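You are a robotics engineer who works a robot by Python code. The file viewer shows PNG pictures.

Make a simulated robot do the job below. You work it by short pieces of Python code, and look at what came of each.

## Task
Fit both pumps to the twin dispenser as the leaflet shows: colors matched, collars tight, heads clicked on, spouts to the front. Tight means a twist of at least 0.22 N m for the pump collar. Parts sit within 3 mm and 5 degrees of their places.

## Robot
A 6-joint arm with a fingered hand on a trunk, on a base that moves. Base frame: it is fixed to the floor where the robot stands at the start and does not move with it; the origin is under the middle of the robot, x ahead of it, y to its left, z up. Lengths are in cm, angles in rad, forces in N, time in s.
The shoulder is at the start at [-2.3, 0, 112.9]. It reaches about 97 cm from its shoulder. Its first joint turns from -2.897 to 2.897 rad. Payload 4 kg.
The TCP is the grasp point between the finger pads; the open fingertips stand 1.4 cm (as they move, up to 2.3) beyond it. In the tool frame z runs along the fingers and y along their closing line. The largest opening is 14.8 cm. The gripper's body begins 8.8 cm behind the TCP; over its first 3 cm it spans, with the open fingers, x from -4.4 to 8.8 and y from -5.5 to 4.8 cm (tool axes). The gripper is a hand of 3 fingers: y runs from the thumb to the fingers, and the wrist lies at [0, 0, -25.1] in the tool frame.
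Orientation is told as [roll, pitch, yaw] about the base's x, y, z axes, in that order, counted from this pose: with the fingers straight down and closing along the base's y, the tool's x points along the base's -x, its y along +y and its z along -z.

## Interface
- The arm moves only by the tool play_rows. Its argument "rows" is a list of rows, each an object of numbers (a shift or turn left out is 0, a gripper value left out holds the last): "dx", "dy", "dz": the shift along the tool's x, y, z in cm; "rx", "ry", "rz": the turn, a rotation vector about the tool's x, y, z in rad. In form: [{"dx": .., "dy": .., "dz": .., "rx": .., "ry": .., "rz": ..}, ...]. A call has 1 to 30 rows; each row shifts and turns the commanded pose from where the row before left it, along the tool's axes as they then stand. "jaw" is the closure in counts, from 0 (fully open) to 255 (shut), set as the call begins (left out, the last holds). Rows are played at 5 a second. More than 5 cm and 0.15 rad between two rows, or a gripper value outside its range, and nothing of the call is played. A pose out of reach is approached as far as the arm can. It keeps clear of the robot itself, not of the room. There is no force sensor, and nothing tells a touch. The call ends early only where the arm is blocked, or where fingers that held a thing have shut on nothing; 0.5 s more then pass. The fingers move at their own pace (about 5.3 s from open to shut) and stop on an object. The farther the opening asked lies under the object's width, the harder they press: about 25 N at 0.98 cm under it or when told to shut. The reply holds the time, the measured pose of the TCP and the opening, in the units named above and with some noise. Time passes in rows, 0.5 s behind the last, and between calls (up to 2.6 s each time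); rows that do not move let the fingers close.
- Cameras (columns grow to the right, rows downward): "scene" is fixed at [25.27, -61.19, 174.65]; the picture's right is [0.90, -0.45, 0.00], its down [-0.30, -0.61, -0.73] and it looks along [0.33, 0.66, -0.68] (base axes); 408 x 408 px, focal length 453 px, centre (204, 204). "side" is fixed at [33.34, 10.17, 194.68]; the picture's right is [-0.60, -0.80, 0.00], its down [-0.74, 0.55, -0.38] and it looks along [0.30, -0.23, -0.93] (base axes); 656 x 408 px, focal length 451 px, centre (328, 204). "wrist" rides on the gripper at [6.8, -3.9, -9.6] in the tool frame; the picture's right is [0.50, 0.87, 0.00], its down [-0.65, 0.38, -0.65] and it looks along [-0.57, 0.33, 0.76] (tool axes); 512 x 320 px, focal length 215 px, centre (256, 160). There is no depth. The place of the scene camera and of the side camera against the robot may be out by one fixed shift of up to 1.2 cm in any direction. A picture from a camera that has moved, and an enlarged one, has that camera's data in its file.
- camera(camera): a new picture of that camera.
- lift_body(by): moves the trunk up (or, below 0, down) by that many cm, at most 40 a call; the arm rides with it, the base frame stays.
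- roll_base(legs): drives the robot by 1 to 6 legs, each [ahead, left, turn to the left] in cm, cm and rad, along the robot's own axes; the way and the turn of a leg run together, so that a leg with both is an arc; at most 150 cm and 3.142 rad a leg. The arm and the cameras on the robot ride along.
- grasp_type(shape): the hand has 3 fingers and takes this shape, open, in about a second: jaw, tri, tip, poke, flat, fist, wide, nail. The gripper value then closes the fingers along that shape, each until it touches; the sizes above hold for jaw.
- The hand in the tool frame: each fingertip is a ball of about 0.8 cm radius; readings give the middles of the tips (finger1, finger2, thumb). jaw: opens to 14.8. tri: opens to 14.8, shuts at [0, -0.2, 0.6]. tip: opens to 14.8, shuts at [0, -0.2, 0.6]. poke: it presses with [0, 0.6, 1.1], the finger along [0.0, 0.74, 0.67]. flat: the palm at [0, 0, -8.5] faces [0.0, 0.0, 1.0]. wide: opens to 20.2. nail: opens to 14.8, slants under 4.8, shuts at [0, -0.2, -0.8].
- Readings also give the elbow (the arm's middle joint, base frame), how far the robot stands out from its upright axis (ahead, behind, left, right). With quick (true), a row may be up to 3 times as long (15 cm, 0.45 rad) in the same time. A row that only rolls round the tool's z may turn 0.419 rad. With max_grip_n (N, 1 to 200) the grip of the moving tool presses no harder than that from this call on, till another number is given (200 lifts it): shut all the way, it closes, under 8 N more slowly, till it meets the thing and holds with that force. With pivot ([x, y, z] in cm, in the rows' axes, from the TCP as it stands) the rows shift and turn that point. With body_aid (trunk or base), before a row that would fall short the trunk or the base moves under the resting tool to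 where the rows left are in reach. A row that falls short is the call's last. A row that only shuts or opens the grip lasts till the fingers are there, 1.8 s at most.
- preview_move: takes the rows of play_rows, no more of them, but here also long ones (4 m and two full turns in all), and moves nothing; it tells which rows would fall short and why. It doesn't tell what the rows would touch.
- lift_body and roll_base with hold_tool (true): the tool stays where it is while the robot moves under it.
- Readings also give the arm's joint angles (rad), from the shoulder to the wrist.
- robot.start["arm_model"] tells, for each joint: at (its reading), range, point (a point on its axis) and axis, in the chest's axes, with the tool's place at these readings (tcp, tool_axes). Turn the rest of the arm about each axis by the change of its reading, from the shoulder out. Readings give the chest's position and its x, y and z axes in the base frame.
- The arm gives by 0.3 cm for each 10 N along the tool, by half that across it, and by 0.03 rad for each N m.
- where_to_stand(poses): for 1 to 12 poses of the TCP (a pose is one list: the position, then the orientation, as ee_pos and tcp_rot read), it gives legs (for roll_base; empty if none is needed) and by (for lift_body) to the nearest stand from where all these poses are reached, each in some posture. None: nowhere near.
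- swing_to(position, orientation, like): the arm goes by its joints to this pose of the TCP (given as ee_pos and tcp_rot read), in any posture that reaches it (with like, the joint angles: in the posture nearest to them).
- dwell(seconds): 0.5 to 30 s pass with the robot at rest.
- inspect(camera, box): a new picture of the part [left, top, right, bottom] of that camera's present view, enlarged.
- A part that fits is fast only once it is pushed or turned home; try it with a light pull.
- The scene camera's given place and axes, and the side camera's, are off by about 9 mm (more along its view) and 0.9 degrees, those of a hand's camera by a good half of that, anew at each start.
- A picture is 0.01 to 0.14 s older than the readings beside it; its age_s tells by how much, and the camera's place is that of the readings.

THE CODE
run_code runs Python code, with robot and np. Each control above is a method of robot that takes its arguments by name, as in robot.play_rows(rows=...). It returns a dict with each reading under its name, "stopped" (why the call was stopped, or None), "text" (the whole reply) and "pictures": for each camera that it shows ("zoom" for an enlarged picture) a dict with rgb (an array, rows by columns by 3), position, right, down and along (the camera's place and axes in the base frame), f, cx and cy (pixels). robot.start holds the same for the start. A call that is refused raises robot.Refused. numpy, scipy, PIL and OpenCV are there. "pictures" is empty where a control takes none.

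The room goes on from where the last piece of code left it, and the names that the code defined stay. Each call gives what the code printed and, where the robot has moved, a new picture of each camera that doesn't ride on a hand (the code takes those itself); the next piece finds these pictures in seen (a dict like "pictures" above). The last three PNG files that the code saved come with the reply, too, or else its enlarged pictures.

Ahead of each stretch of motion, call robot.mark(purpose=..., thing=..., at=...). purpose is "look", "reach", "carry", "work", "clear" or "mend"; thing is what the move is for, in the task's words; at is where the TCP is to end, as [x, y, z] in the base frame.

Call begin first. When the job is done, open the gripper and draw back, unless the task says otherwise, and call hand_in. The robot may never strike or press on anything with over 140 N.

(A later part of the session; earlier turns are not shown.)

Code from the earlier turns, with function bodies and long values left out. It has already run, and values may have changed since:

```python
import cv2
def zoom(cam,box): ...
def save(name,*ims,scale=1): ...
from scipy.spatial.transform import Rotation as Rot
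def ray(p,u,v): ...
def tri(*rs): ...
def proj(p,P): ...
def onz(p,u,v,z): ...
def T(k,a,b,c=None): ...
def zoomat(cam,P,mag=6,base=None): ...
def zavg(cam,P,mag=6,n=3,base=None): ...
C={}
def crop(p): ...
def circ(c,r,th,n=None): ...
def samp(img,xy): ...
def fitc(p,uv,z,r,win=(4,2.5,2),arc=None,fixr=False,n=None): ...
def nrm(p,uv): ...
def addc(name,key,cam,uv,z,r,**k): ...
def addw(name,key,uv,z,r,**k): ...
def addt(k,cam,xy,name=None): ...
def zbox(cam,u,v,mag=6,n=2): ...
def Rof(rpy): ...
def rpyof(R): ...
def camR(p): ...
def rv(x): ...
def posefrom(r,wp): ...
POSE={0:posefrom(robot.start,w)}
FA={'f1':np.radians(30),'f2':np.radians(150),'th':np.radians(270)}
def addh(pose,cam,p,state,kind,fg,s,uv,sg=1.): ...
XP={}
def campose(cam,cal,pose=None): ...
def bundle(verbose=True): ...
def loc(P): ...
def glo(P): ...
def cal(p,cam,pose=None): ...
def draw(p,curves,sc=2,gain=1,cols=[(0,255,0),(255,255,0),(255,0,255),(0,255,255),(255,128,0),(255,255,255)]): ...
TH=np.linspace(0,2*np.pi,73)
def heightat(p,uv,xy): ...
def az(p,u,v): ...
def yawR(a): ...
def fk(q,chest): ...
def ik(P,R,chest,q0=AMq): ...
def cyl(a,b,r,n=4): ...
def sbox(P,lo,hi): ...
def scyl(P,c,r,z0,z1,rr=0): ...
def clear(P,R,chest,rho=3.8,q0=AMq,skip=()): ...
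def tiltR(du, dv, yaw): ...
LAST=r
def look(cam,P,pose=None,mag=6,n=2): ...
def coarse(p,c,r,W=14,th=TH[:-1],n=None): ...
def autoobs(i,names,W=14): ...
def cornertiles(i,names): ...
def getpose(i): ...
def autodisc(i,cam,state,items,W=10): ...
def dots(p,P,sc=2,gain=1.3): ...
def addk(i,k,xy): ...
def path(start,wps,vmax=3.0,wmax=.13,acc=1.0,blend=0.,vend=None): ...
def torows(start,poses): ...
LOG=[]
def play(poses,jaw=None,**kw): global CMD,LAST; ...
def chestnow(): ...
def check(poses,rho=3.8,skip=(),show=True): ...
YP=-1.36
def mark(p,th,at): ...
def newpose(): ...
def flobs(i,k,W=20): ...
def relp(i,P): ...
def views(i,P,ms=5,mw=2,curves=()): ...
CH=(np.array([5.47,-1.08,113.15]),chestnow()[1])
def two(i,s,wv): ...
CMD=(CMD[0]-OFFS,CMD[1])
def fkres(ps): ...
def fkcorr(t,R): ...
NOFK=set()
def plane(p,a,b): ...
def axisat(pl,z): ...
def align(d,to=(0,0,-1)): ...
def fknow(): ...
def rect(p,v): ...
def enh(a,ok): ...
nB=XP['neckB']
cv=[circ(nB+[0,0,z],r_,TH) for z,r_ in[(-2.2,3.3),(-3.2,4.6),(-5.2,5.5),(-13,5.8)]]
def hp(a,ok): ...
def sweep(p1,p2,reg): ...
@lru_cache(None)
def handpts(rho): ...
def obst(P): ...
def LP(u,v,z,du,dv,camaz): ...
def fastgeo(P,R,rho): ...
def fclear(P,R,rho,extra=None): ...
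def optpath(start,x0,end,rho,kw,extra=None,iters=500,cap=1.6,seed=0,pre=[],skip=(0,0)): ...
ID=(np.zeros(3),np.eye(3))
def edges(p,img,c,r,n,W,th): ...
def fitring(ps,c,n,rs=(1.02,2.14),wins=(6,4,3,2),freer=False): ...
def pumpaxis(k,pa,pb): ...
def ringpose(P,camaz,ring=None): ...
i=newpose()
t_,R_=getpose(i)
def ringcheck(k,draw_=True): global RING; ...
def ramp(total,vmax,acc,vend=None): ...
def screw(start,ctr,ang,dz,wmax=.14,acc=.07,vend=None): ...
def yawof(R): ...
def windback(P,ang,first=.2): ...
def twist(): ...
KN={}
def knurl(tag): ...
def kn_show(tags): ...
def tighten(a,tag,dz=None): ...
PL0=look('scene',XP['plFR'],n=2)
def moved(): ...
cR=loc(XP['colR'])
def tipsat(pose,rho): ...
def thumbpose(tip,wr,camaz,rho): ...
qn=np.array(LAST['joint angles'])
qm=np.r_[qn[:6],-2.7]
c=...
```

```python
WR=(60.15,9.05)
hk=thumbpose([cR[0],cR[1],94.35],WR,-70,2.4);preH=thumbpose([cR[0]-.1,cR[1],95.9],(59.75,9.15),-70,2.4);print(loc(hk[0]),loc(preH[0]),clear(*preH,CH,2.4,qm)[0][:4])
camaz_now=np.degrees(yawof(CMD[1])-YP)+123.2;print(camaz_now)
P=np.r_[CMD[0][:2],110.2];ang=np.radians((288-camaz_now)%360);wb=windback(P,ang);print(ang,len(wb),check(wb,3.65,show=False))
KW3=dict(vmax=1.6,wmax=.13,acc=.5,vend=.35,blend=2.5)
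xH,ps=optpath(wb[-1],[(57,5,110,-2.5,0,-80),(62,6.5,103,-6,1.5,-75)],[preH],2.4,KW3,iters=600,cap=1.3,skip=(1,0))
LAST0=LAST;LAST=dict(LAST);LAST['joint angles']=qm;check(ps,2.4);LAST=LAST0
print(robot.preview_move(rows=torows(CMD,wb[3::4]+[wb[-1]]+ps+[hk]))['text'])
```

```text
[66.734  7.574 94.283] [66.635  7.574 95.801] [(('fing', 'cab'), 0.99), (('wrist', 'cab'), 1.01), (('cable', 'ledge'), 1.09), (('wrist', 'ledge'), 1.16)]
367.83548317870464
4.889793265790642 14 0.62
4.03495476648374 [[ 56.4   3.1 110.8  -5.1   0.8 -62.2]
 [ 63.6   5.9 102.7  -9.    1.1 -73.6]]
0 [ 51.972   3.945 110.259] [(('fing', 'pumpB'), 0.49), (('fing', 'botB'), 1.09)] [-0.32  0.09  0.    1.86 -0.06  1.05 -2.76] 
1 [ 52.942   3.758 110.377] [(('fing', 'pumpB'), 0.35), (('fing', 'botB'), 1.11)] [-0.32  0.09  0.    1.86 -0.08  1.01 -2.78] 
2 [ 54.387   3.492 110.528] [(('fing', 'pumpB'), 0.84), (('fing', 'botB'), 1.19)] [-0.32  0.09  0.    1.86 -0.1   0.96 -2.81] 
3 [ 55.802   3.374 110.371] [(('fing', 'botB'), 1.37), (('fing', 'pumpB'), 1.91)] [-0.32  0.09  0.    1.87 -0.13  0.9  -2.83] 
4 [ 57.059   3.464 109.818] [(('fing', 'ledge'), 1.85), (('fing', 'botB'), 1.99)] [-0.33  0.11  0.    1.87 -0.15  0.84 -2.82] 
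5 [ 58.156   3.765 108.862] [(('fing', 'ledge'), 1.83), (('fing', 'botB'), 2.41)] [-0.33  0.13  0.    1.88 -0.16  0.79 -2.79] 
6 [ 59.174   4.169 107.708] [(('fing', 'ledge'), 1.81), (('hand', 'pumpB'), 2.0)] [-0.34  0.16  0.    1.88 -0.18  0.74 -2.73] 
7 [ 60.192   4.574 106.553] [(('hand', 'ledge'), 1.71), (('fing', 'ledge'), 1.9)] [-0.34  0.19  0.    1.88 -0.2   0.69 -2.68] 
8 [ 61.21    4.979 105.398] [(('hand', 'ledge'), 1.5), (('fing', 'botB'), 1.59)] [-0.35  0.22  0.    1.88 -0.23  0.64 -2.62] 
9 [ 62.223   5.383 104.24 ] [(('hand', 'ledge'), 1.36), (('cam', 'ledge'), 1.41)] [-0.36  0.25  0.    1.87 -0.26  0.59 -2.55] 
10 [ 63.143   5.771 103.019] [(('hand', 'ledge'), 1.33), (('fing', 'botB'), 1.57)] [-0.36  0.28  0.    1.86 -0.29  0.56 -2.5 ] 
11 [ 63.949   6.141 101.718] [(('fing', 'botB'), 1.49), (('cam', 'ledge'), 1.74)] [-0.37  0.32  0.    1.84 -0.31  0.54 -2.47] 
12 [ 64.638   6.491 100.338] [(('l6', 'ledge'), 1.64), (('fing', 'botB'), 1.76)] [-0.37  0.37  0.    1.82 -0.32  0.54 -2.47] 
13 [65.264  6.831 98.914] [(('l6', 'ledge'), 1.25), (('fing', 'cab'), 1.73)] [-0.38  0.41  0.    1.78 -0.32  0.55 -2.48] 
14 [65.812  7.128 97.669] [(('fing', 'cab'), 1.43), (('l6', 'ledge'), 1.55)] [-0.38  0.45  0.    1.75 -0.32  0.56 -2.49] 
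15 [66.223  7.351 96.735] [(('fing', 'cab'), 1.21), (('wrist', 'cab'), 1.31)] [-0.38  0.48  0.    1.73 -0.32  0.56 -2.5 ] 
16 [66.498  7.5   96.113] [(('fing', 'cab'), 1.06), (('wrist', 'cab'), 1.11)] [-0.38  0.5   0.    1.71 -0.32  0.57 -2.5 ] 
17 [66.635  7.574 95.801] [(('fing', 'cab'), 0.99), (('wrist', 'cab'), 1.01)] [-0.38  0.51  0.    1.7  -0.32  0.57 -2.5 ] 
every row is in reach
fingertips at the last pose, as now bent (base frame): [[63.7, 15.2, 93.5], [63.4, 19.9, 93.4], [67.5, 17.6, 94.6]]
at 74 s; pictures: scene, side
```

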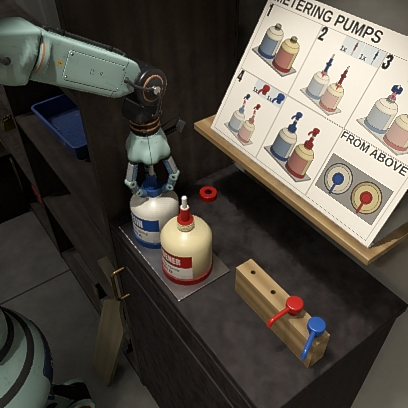

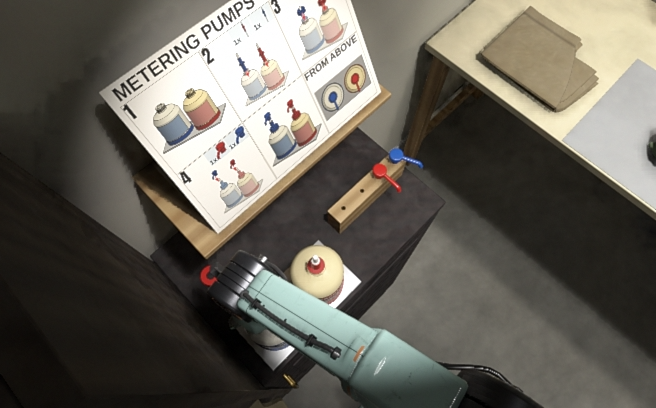

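```python
P=np.r_[CMD[0][:2],110.8];wb=windback(P,ang)
ps=path(wb[-1],[LP(56.4,3.3,111,-5,.8,-64),LP(*xH[1]),preH],**KW3);cl=[round(float(fclear(*p,r_)),2) for p,r_ in zip(ps,[3.3,3.0,2.7]+[2.4]*30)];print(cl);assert min(cl)>.7
mark('clear','blue collar',P)
play([CMD],jaw=158);print('twist after release',twist())
play(wb)
mark('reach','red collar',hk[0])
play(ps,jaw=200);i=newpose();print(fknow()[0]-CMD[0]);POSE[i]=((POSE[i][0]+fknow()[0])/2,POSE[i][1])
t_,R_=getpose(i);print('tips',[loc(t_+R_@x) for x in LAST['fingertips']],'wrist',loc(t_-25.07*R_[:,2]))
c=XP['colR'];cv=[circ(c,1.02,TH),circ(c,2.14,TH),circ(c-[0,0,1.8],2.3,TH)]+[t_+R_@x for x in LAST['fingertips']]
views(i,c,mw=1.6,curves=cv)
nB=XP['neckB'];C['cB','scene']=look('scene',nB+[0,0,2])
save('b.png',draw(look('side',t_-20*R_[:,2],mag=3),[],2,1.4)[:,248:1064],draw(C['cB','scene'],[circ(nB+[0,0,.78],2.14,TH)],2))
```

```text
[1.33, 0.79, 1.03, 1.67, 1.76, 1.76, 1.75, 1.68, 1.48, 1.34, 1.33, 1.49, 1.64, 1.24, 1.43, 1.21, 1.06, 0.99]
t 74.6 stopped None pos [50.2, 12.0, 107.93] err [-0.046  0.062  0.135] rot err [-0.002 -0.005  0.005] w 5.6 
  tips [[3.21, 1.77, 0.63], [-3.1, 1.89, 0.65], [0.02, -3.62, 0.55]] q [-0.323, 0.117, 0.0, 1.901, -0.054, 1.0, 2.147] chest [5.55, -0.89, 113.24]
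twist after release 0.005343062855172825
Traceback (most recent call last):
  File "code49", line 5, in <module>
    play(wb)
    ~~~~^^^^
  File "code17", line 37, in play
    r=robot.play_rows(rows=rows,**kw);LAST=r;CMD=poses[-1];LOG.append((CMD,{k:v for k,v in r.items() if k!='pictures'}))
Refused: row 2 steps farther than a row can; nothing moved
at 75 s; pictures: scene, side
```

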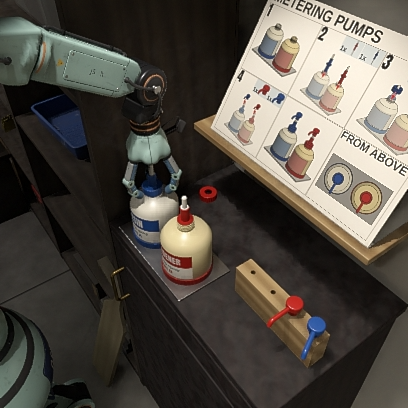

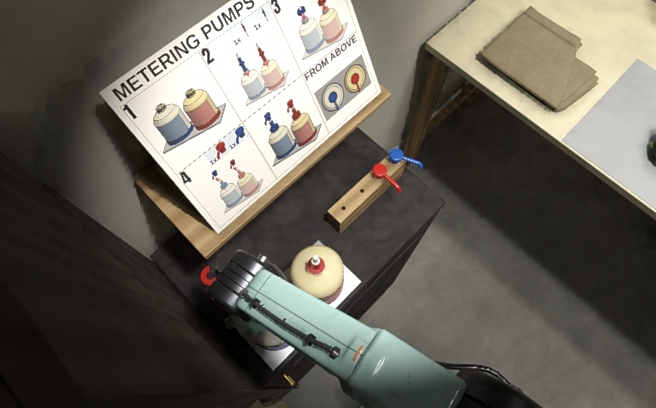

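```python
mark('work','blue collar',CMD[0])
play([CMD],jaw=255,max_grip_n=22);print('twist',twist());knurl('a')
tighten(.16,'b',0);kn_show('ab');moved()
```

```text
t 76.1 stopped None pos [50.29, 11.93, 107.9] err [ 0.044 -0.008  0.105] rot err [-0.002 -0.005  0.005] w 4.0 
  tips [[2.39, 1.45, 0.55], [-2.46, 1.39, 0.54], [0.07, -2.61, 0.53]] q [-0.323, 0.117, 0.0, 1.901, -0.054, 0.998, 2.147] chest [5.57, -0.88, 113.24]
twist 0.005347748846390592
t 77.1 stopped None pos [50.18, 11.9, 107.83] err [-0.066 -0.038  0.035] rot err [-0.002 -0.005  0.011] w 3.96 
  tips [[2.6, 1.07, 0.6], [-2.16, 1.56, 0.49], [0.07, -2.61, 0.53]] q [-0.321, 0.115, 0.0, 1.904, -0.051, 0.998, 2.299] chest [5.45, -0.98, 113.35]
twist 0.009785324791584556
plate corner shift px ((-0.003040130745993963, -0.010723427500956006), 0.9943060586187574) 0.0 0.0
at 77 s; pictures: scene, side, b.png
```

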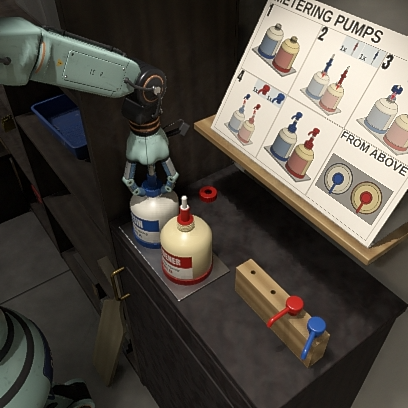

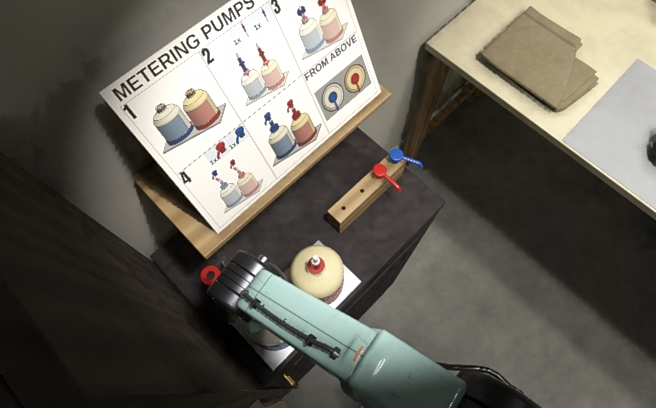

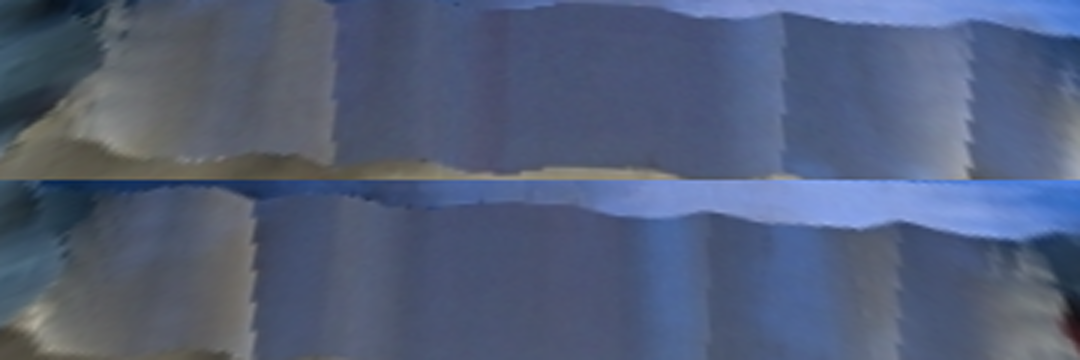

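```python
for c,r in LOG:
    q,e=ik(*c,CH,np.array(r['joint angles']));t_,R_=fkcorr(*fk(r['joint angles'],CH)[:2])
    print('%5.1f'%r['time'],(t_-c[0]).round(2),(Rot.from_matrix(R_@c[1].T).as_rotvec()*1000).round(1),(Rot.from_matrix(Rof(r['tcp_rot'])@c[1].T).as_rotvec()*1000).round(0),'dq',((np.array(r['joint angles'])-q)*1000).round(1)[[0,1,3,4,5,6]])
def sknurl(k,tag):
    nk=XP['neck'+k];p=look('scene',nk+[0,0,1],n=4);th=np.radians(np.arange(185,320,.25));ds=np.linspace(.9,-1.1,60)
    P=np.stack([nk+2.27*np.stack([np.cos(th),np.sin(th),0*th],1)+[0,0,d] for d in ds]);KN[tag]=samp(p['rgb'].astype(float),proj(p,P));return p
p=sknurl('B','s0');save('a.png',draw(p,[],2,1.3),draw(look('wrist',[0,0,.3],ID,mag=2),[],2,1.3))
```

```text
5.0 [-0.03 -0.2  -0.  ] [-0.5 -4.   3.3] [-2. -2.  2.] dq [ 4.5  1.   3.2  1.2 -7.5 -8.8]
  6.6 [-0.    0.29  0.08] [-0.2 -1.5  2.2] [-1. -2.  2.] dq [-4.3 -1.8  4.8 -0.6 -4.3  1.6]
  8.3 [-0.    0.29  0.08] [-0.2 -1.5  2.2] [-1. -2.  2.] dq [-4.3 -1.8  4.8 -0.6 -4.3  1.6]
 13.1 [-0.08 -0.05  0.08] [-1.2 -1.  -0.1] [-2. -2.  2.] dq [ 1.2 -2.2  4.8 -1.4 -2.5 -1.5]
 16.1 [ 0.01 -0.09  0.25] [ 6.8 -0.   1.3] [6. 1. 2.] dq [  7.6  -2.8   0.5   8.1  -0.  -13.5]
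 17.2 [-0.05 -0.11  0.14] [6.2 1.9 1.5] [6. 1. 2.] dq [  7.6  -1.8   2.5   8.1  -1.  -13.5]
 21.8 [-0.11  0.07 -0.02] [-2.8  1.3  3.9] [-2.  1.  2.] dq [-1.7  0.2  5.  -3.9 -4.2 -1.4]
 23.3 [-0.13 -0.03 -0.02] [-3.   1.3  1.9] [-2.  1.  2.] dq [ 0.3  0.2  5.  -3.9 -4.2 -1.4]
 27.0 [-0.05 -0.11  0.13] [-4.7 -1.   2.2] [-4. -2.  2.] dq [ 1.  -0.8  1.5 -4.9 -1.1 -3.3]
 29.9 [-0.05  0.05  0.13] [-0.5 -5.2  2.4] [-1. -6.  4.] dq [-0.2 -3.3  5.2 -1.1 -6.7 -2.1]
 31.1 [-0.03  0.05  0.06] [-0.4 -7.2  2.5] [-1. -5.  4.] dq [ -0.2  -3.3   7.2  -1.1 -10.7  -2.1]
 35.3 [-0.04 -0.12  0.05] [ 2.9 -1.8 -3.2] [ 2. -2. -4.] dq [ 4.5 -0.4  4.7  5.2 -6.2 -5.4]
 36.5 [ 0.03 -0.2   0.18] [-2.8 -2.2 -2.2] [-2. -2. -4.] dq [ 3.5 -1.   1.2 -4.6 -1.3  1.6]
 38.0 [ 0.07 -0.12  0.13] [ 0.1 -1.6 -2.9] [ 2. -3. -1.] dq [ 3.5  1.  -0.8  0.4 -1.3 -1.4]
 39.0 [-0.09 -0.01 -0.05] [ 3.   0.2 -4.1] [ 2. -3. -3.] dq [ 2.3  1.7  4.6  4.5 -6.1 -1.8]
 43.5 [-0.02 -0.17  0.02] [-3.  -0.4 -4.4] [-4.  1. -2.] dq [ 3.7 -0.1  3.6 -3.  -2.9  1.3]
 45.7 [-0.06 -0.06  0.09] [-3.8 -0.8 -3.7] [-4.  0. -2.] dq [ 0.3 -1.   3.  -5.1 -2.   5.4]
 46.7 [-0.03 -0.1   0.35] [-2.8 -0.4 -7.4] [-2. -1. -5.] dq [ 1.7 -3.7 -1.7 -4.5  5.3  8.2]
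 51.1 [ 0.07 -0.11  0.27] [-0.5  2.1 -0.5] [0. 1. 2.] dq [ 4.9  0.6 -4.8  1.6  5.7 -6.9]
 52.0 [ 0.12 -0.17  0.08] [-3.5  1.2 -1.5] [-3.  1. -0.] dq [ 4.9  3.6 -2.8 -2.4  1.7 -2.9]
 55.9 [ 0.06 -0.14 -0.14] [-0.1 -3.2 -0.3] [ 1. -2.  0.] dq [  5.    2.1   6.   -1.1 -10.7  -4.3]
 57.6 [ 0.06 -0.1  -0.09] [ 0.3 -4.1 -1.3] [ 1. -2.  0.] dq [  4.    1.1   6.   -1.1 -10.7  -2.3]
 61.7 [ 0.05 -0.13  0.  ] [ 4.3 -5.8 -6.1] [ 1. -3. -8.] dq [  6.6  -1.9   7.2   3.2 -11.8  -2.5]
 62.8 [-0.11 -0.1   0.05] [ 2.9 -1.1 -1.2] [ 2. -2. -2.] dq [ 4.6 -2.9  7.2  3.2 -5.8 -5.5]
 66.2 [ 0.01 -0.21  0.15] [-3.   0.   4.7] [-4.  3.  4.] dq [ 4.9 -0.5  0.6 -2.7  1.3 -8.6]
 67.5 [ 0.02 -0.21  0.12] [-2.6 -0.9 -0.3] [-1.  2.  0.] dq [ 4.9 -0.5  1.6 -2.7 -0.7 -3.6]
 71.2 [ 0.03 -0.17  0.08] [ 0.1 -3.1  0.1] [-2. -3. -2.] dq [ 5.4 -1.3  4.  -0.5 -5.2 -5.6]
 72.4 [ 0.04 -0.12  0.06] [ 3.4 -7.3  7.1] [ 2. -6.  4.] dq [  5.5  -3.6   7.7   1.5 -11.7 -13.7]
 73.6 [-0.01 -0.11  0.06] [-4.8 -5.1 12.9] [-6. -3. 10.] dq [ 0.5 -1.8  5.5 -7.5 -6.3 -9.7]
 74.6 [ 0.03 -0.06  0.06] [-3.5 -3.6  4.8] [-2. -5.  5.] dq [ 0.5  0.2  2.5 -5.5 -4.3 -2.7]
 76.1 [ 0.08 -0.04  0.06] [-2.9 -5.5  4.8] [-2. -5.  5.] dq [ 0.5  0.2  2.5 -5.5 -6.3 -2.7]
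 77.1 [-0.02 -0.1   0.06] [-1.1 -3.7  9.2] [-2. -5. 11.] dq [  2.5  -1.8   5.5  -2.5  -6.3 -10.8]
at 77 s; pictures: a.png
```

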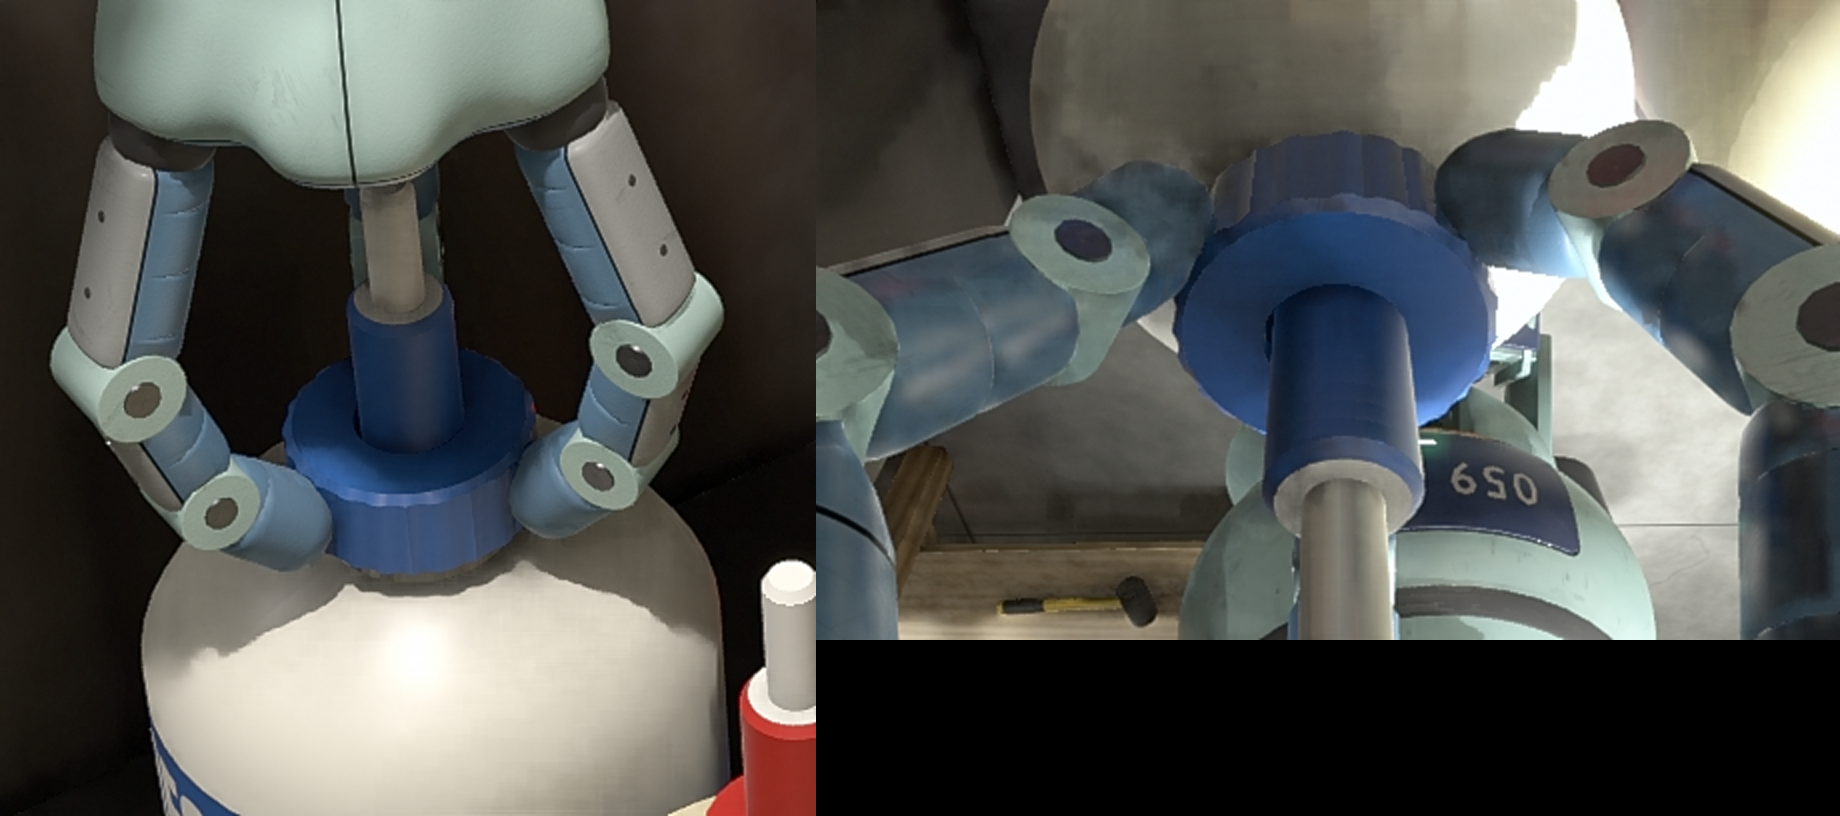

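```python
tighten(.25,'c',0);sknurl('B','s1');kn_show(['s0','s1']);moved()
save('a.png',np.vstack([np.clip(KN[k]/KN[k].mean()*100,0,255) for k in 'abc']),scale=3)
```

```text
t 78.4 stopped None pos [50.19, 11.94, 107.83] err [-0.056  0.002  0.035] rot err [ 0.001 -0.006  0.032] w 3.96 
  tips [[2.73, 0.88, 0.62], [-1.97, 1.75, 0.51], [0.07, -2.61, 0.53]] q [-0.321, 0.113, 0.0, 1.906, -0.047, 0.995, 2.524] chest [5.43, -0.97, 113.35]
twist 0.03262012109317842
plate corner shift px ((0.006177675447794684, 0.03275690830461997), 0.990109604994456) 0.0 0.0
at 78 s; pictures: scene, side, b.png, a.png
```

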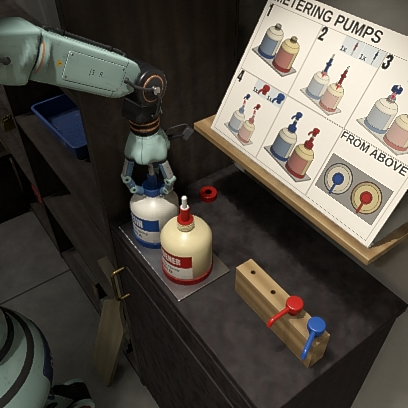

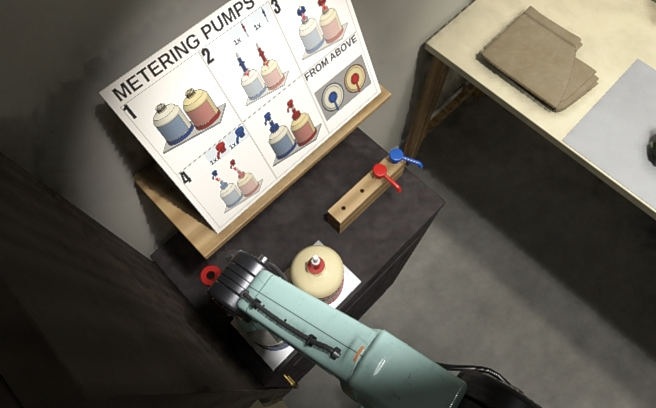

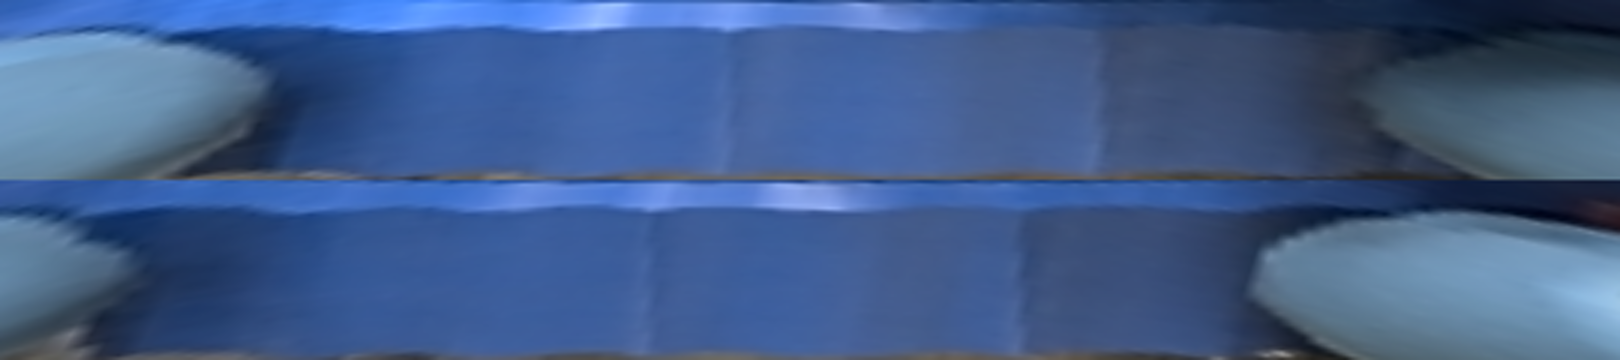

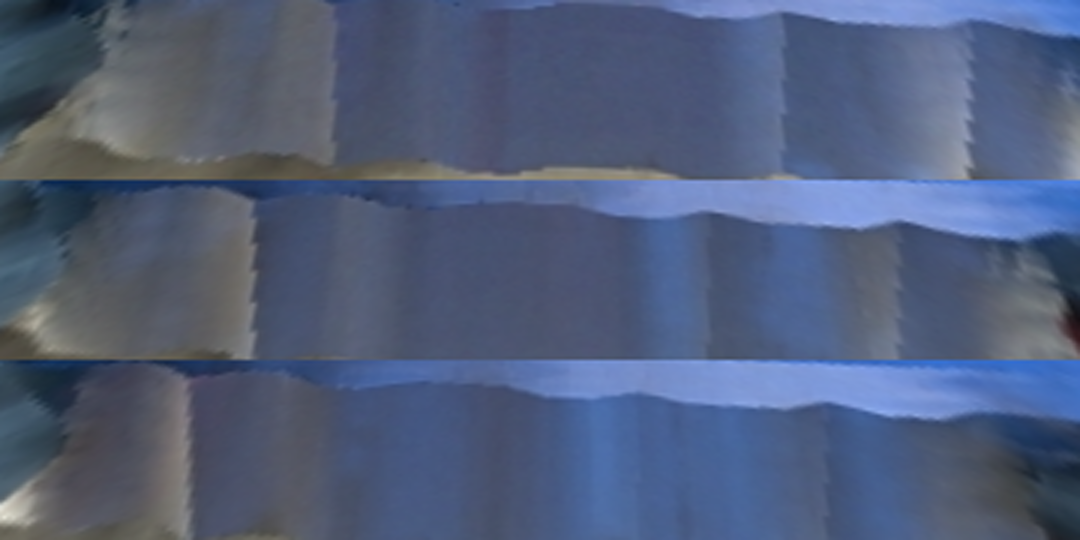

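```python
camaz_now=np.degrees(yawof(CMD[1])-YP)+123.2;ang=np.radians((288-camaz_now)%360);print(ang)
P=np.r_[CMD[0][:2],110.8];wb=[(CMD[0]+(P-CMD[0])*f,rv([0,0,ang*f])@CMD[1]) for f in ramp(ang,.38,.19,.13)]
ps=path(wb[-1],[LP(56.4,3.3,111,-5,.8,-64),LP(*xH[1]),preH],**KW3);cl=[round(float(fclear(*p,r_)),2) for p,r_ in zip(ps,[3.3,3.0,2.7]+[2.4]*30)];assert min(cl)>.7
mark('clear','blue collar',P)
play([CMD],jaw=158);print('twist after release',twist());sknurl('B','s2')
play(wb,quick=True);assert not LAST['stopped'] and abs(twist())<.03
mark('reach','red collar',hk[0])
play(ps,jaw=200);i=newpose();print(fknow()[0]-CMD[0]);POSE[i]=((POSE[i][0]+fknow()[0])/2,POSE[i][1])
t_,R_=getpose(i);print('tips',[loc(t_+R_@x) for x in LAST['fingertips']],'wrist',loc(t_-25.07*R_[:,2]))
c=XP['colR'];cv=[circ(c,1.02,TH),circ(c,2.14,TH),circ(c-[0,0,1.8],2.3,TH)]+[t_+R_@x for x in LAST['fingertips']]
kn_show(['s1','s2'])
views(i,c,mw=1.6,curves=cv)
nB=XP['neckB'];C['cB','scene']=look('scene',nB+[0,0,2])
save('c.png',draw(look('side',t_-20*R_[:,2],mag=3),[],2,1.4)[:,248:1064],draw(C['cB','scene'],[circ(nB+[0,0,.78],2.14,TH)],2))
```

```text
5.299793265790643
t 79.6 stopped None pos [50.38, 11.77, 107.91] err [ 0.134 -0.168  0.115] rot err [ 0.002 -0.005  0.005] w 5.64 
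  tips [[3.12, 1.82, 0.67], [-3.07, 1.9, 0.58], [-0.03, -3.55, 0.63]] q [-0.318, 0.115, 0.0, 1.901, -0.049, 0.998, 2.548] chest [5.55, -0.99, 113.23]
twist after release 0.006606786532371202
t 83.3 stopped None pos [50.24, 11.81, 111.05] err [-0.006 -0.128  0.25 ] rot err [ 0.005 -0.001  0.004] w 5.64 
  tips [[3.12, 1.82, 0.67], [-3.17, 1.81, 0.6], [-0.03, -3.55, 0.63]] q [-0.319, 0.08, 0.0, 1.854, -0.044, 1.082, -2.754] chest [5.55, -0.99, 113.23]
t 87.2 stopped None pos [64.67, 17.63, 95.91] err [ 0.003 -0.14   0.109] rot err [-0.005 -0.001 -0.001] w 3.28 
  tips [[2.02, 1.05, 0.6], [-2.07, 1.25, 0.6], [0.05, -2.39, 0.59]] q [-0.382, 0.506, 0.0, 1.698, -0.319, 0.579, -2.501] chest [5.56, -0.98, 113.23]
pose 18 [64.636 17.586 95.907] -cmd [-0.03  -0.184  0.106] [-0.005 -0.002 -0.002]
[ 0.097 -0.134  0.338]
tips [array([65.457,  5.557, 95.19 ]), array([65.995,  9.614, 95.055]), array([69.055,  6.928, 96.134])] wrist [ 59.747   9.128 120.065]
at 87 s; pictures: scene, side, b.png, a.png, c.png
```

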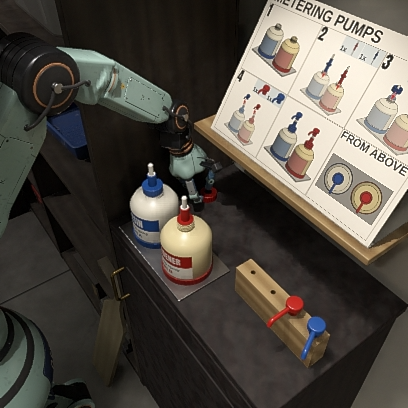

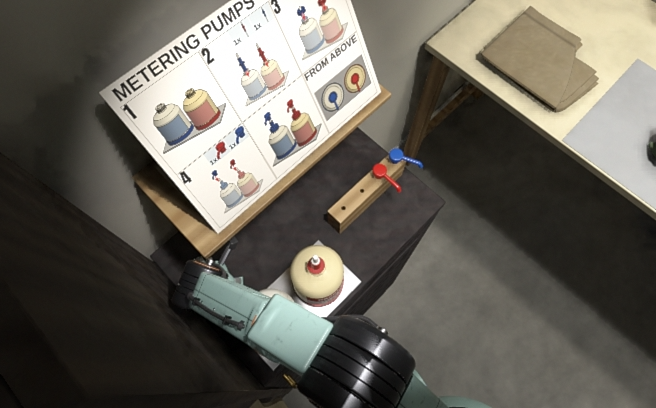

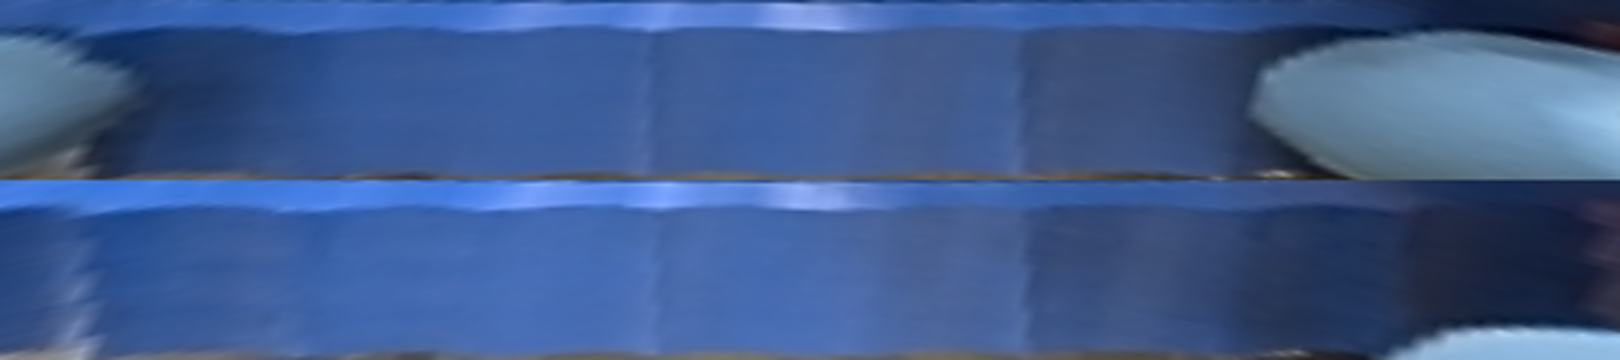

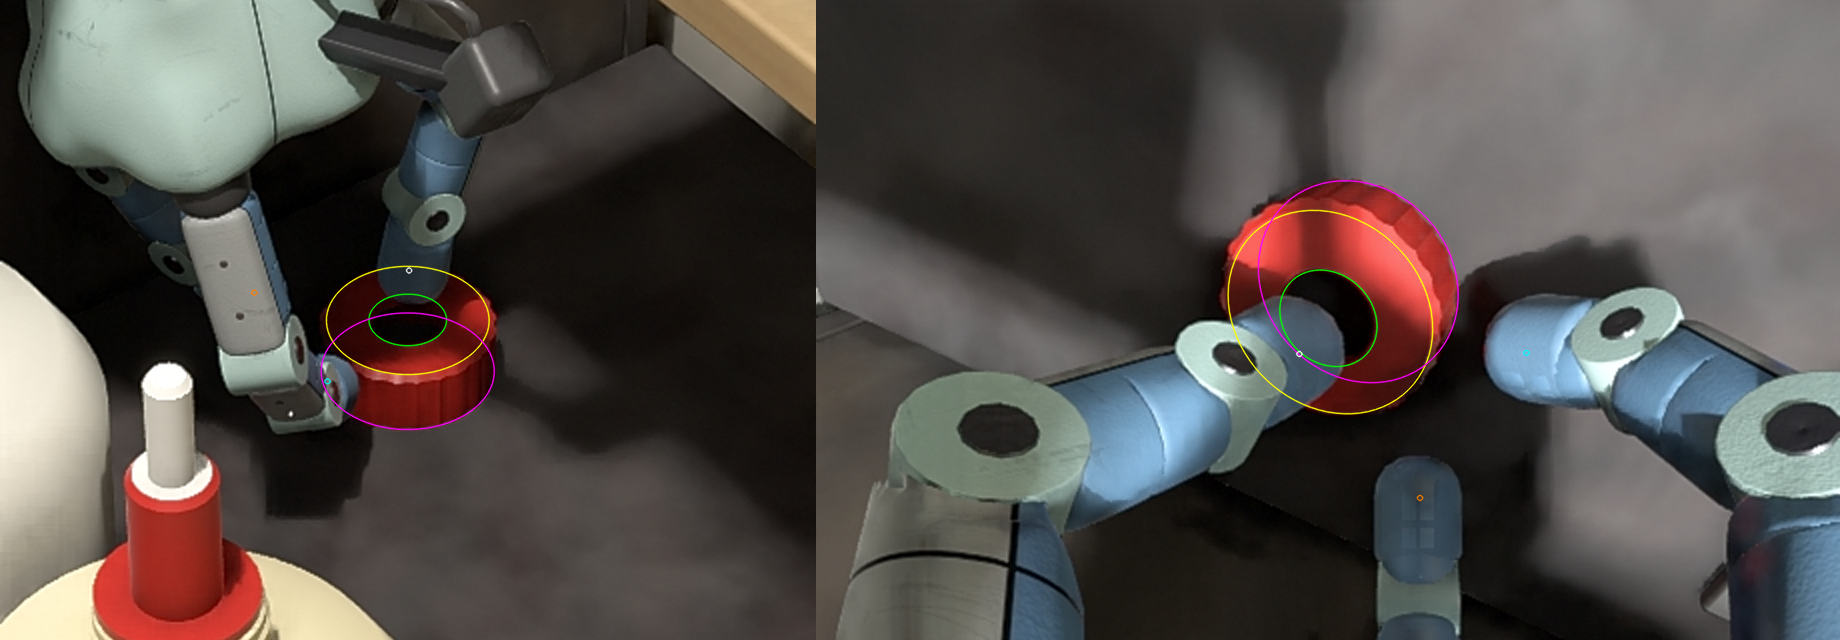

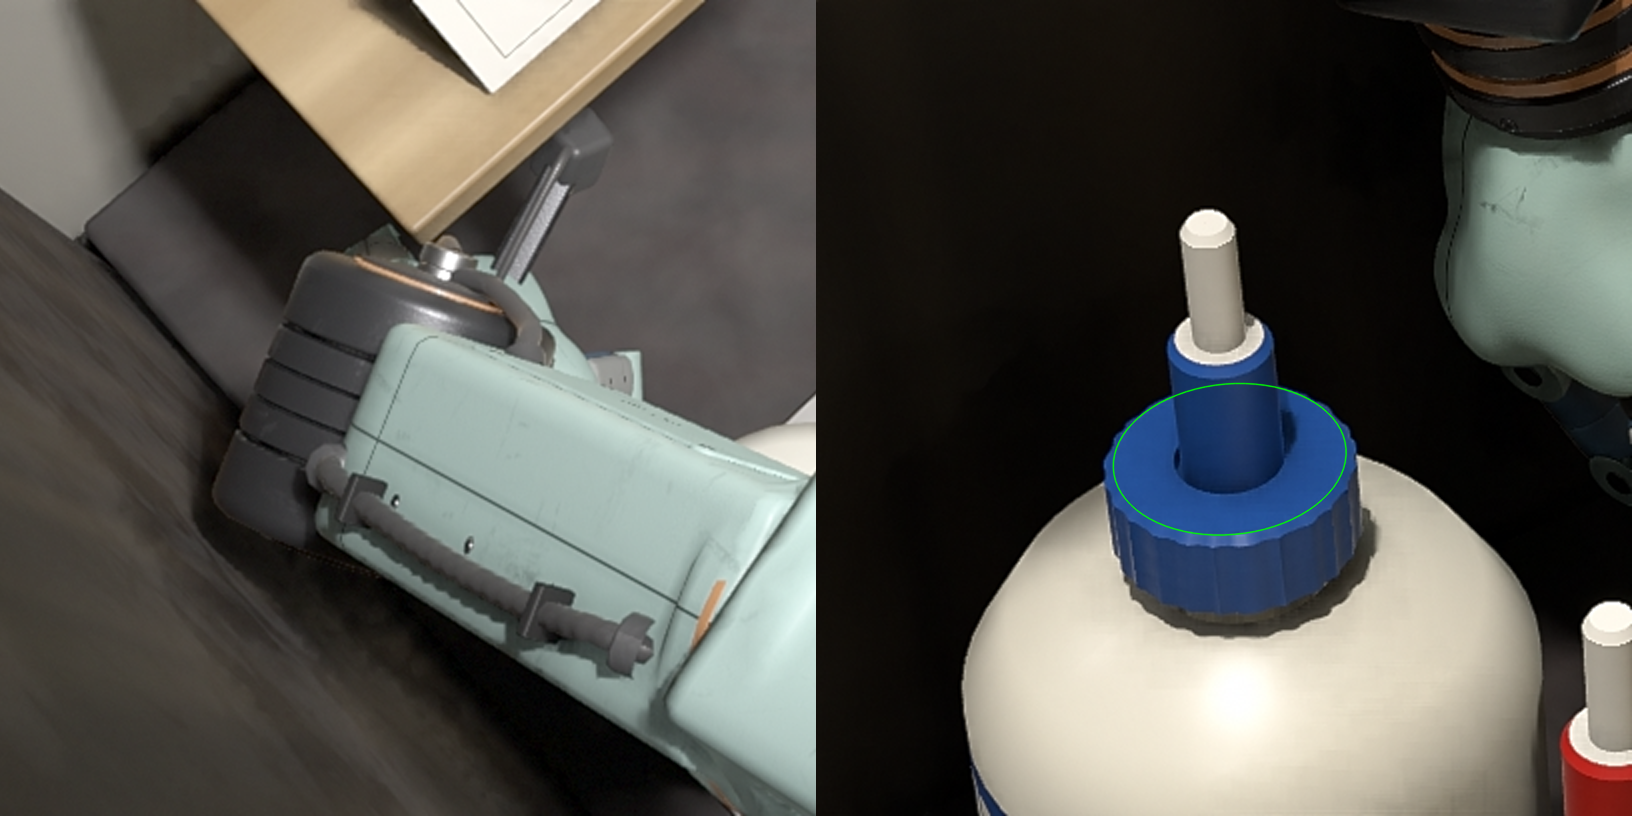

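```python
hk=thumbpose([cR[0],cR[1]+.17,94.27],(60.15,9.15),-70,2.4)
mid=thumbpose([66.6,7.35,94.15],(60.3,9.2),-62,2.4)
de=thumbpose([63.9,7.4,94.15],(60.5,9.25),-52,2.4)
ps1=path(CMD,[hk],vmax=.6,acc=.4,vend=.25);ps2=path(hk,[mid,de],vmax=.8,wmax=.06,acc=.3,vend=.25)
check(ps1+ps2,2.4)
assert check(ps1+ps2,2.4,show=False)>.6
mark('reach','red collar',hk[0]);play(ps1)
t_,R_=fknow();print('tips',[loc(t_+R_@x) for x in LAST['fingertips']])
i=newpose();NOFK.add(i)
views(i,c,mw=1.6,curves=cv[:3]);
```

```text
0 [66.657  7.613 95.436] [(('fing', 'cab'), 0.96), (('cable', 'ledge'), 1.01)] [-0.38  0.51  0.    1.7  -0.31  0.57 -2.5 ] 
1 [66.691  7.671 94.889] [(('fing', 'cab'), 0.91), (('cable', 'ledge'), 0.98)] [-0.38  0.53  0.    1.7  -0.31  0.56 -2.51] 
2 [66.719  7.719 94.433] [(('fing', 'cab'), 0.87), (('cable', 'ledge'), 0.91)] [-0.38  0.54  0.    1.7  -0.31  0.56 -2.51] 
3 [66.733  7.743 94.205] [(('fing', 'cab'), 0.85), (('wrist', 'ledge'), 0.94)] [-0.38  0.54  0.    1.69 -0.3   0.56 -2.51] 
4 [66.443  7.712 94.223] [(('fing', 'cab'), 0.9), (('wrist', 'ledge'), 0.92)] [-0.38  0.54  0.    1.69 -0.29  0.57 -2.54] 
5 [65.863  7.649 94.26 ] [(('wrist', 'ledge'), 0.89), (('fing', 'cab'), 1.01)] [-0.38  0.54  0.    1.69 -0.27  0.6  -2.58] 
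6 [65.09   7.565 94.309] [(('wrist', 'ledge'), 0.87), (('wrist', 'cab'), 1.1)] [-0.38  0.53  0.    1.69 -0.26  0.64 -2.64] 
7 [64.317  7.482 94.358] [(('wrist', 'ledge'), 0.88), (('wrist', 'cab'), 1.08)] [-0.38  0.53  0.    1.69 -0.24  0.67 -2.7 ] 
8 [63.581  7.389 94.435] [(('wrist', 'ledge'), 0.85), (('wrist', 'cab'), 1.11)] [-0.38  0.53  0.    1.68 -0.22  0.71 -2.76] 
9 [62.858  7.293 94.52 ] [(('wrist', 'ledge'), 0.85), (('wrist', 'cab'), 1.14)] [-0.38  0.53  0.    1.68 -0.21  0.74 -2.82] 
10 [62.179  7.204 94.601] [(('wrist', 'ledge'), 0.89), (('wrist', 'cab'), 1.12)] [-0.38  0.53  0.    1.68 -0.2   0.78 -2.87] 
11 [61.727  7.144 94.654] [(('wrist', 'ledge'), 0.93), (('wrist', 'cab'), 1.09)] [-0.38  0.53  0.    1.68 -0.2   0.8  -2.91] 
12 [61.501  7.114 94.681] [(('wrist', 'ledge'), 0.93), (('wrist', 'cab'), 1.07)] [-0.38  0.53  0.    1.67 -0.19  0.81 -2.92] 
t 88.9 stopped None pos [64.8, 17.9, 94.4] err [ 0.062 -0.053  0.195] rot err [-0.001  0.003 -0.002] w 3.22 
  tips [[2.02, 1.05, 0.6], [-2.07, 1.25, 0.6], [0.05, -2.39, 0.59]] q [-0.377, 0.545, 0.0, 1.684, -0.297, 0.567, -2.519] chest [5.51, -0.99, 113.23]
tips [array([65.626,  5.755, 93.465]), array([66.161,  9.814, 93.37 ]), array([69.239,  7.116, 94.366])]
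pose 19 [64.824 17.883 94.318] -cmd [ 0.087 -0.069  0.113] [-0.002  0.002 -0.001]
at 89 s; pictures: scene, side, a.png
```

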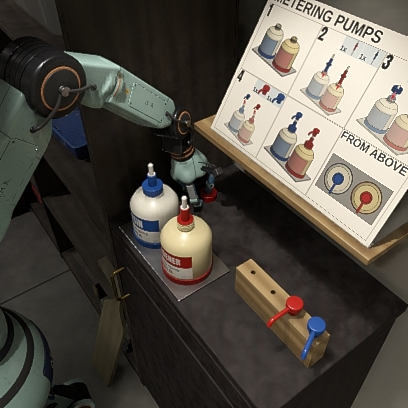

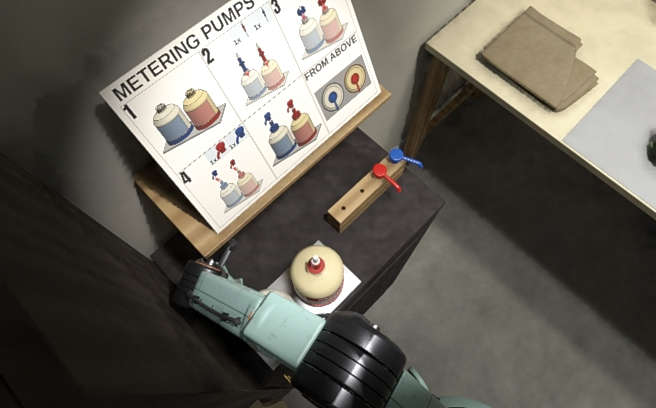

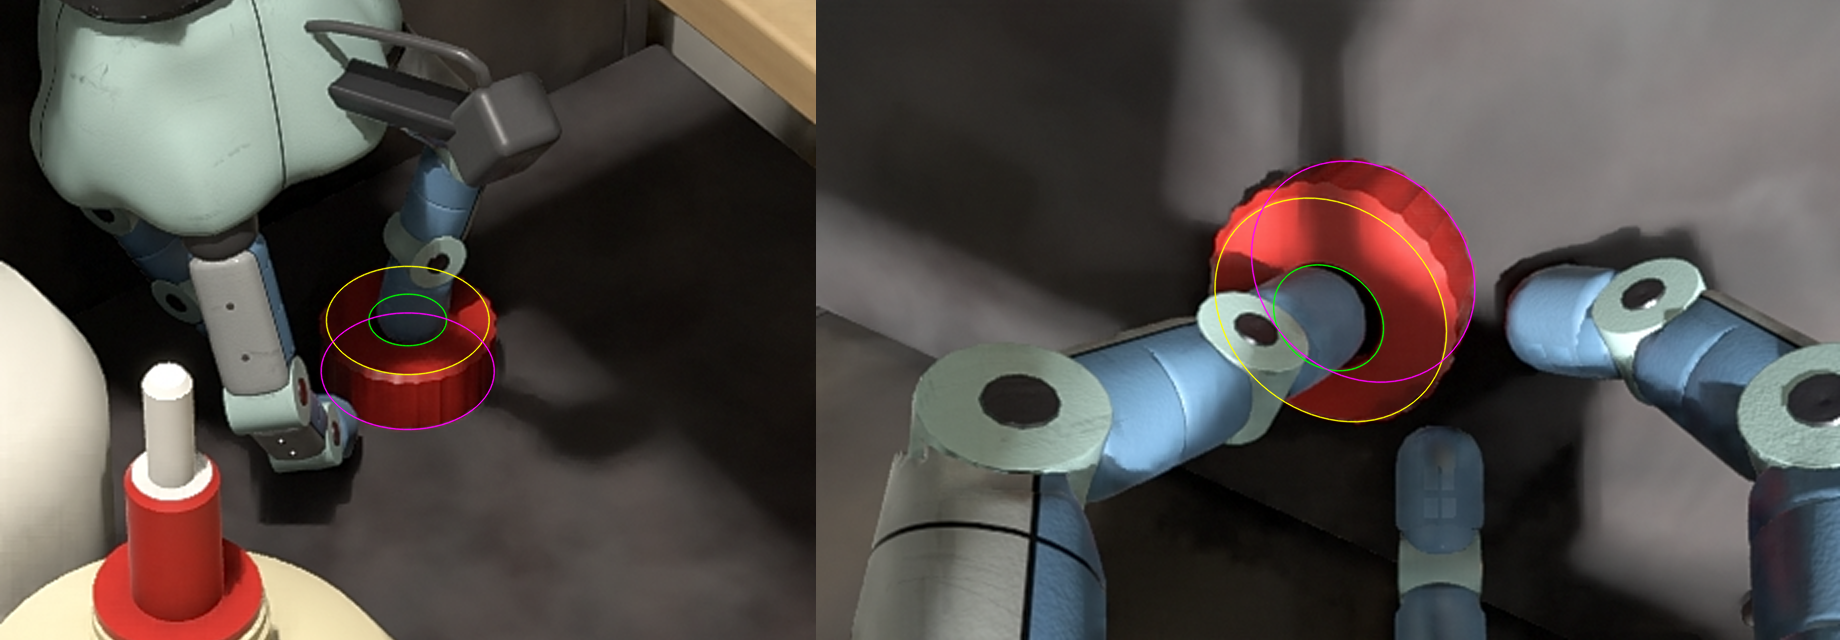

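```python
mid=thumbpose([66.6,7.35,94.25],(60.3,9.2),-63,2.4)
de=thumbpose([63.95,7.4,94.28],(60.5,9.25),-55,2.4)
ps2=path(hk,[mid,de],vmax=.8,wmax=.06,acc=.3,vend=.25);check(ps2[-1:],2.4)
mark('work','red collar',de[0]);play(ps2)
t_,R_=fknow();print('tips',[loc(t_+R_@x) for x in LAST['fingertips']])
i=newpose();NOFK.add(i)
c=glo([64.1,7.25,94.21]);a=look('scene',c);o=fitc(a,coarse(a,c,2.14,20),c[2],2.14,fixr=True);print(loc(o['c']),o['res']);c=o['c']
views(i,c,mw=1.6,curves=[circ(c,1.02,TH),circ(c,2.14,TH),circ(c-[0,0,1.8],2.3,TH)]);
```

```text
0 [61.536  7.236 94.796] [(('wrist', 'ledge'), 0.96), (('fing', 'botB'), 1.01)] [-0.38  0.53  0.    1.67 -0.19  0.81 -2.88] 
t 90.9 stopped None pos [59.82, 16.61, 94.76] err [ 0.139 -0.039 -0.036] rot err [-0.003 -0.003  0.003] w 3.22 
  tips [[2.02, 1.05, 0.6], [-2.15, 1.23, 0.63], [0.05, -2.39, 0.59]] q [-0.38, 0.529, 0.0, 1.667, -0.19, 0.81, -2.878] chest [5.54, -0.98, 113.23]
tips [array([60.822,  4.977, 94.379]), array([60.287,  9.098, 93.987]), array([64.077,  7.239, 94.347])]
pose 20 [59.766 16.591 94.766] -cmd [ 0.085 -0.058 -0.03 ] [-0.002 -0.003  0.003]
[64.313  6.997 94.21 ] 0.6521372206639795
at 91 s; pictures: scene, side, a.png
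```

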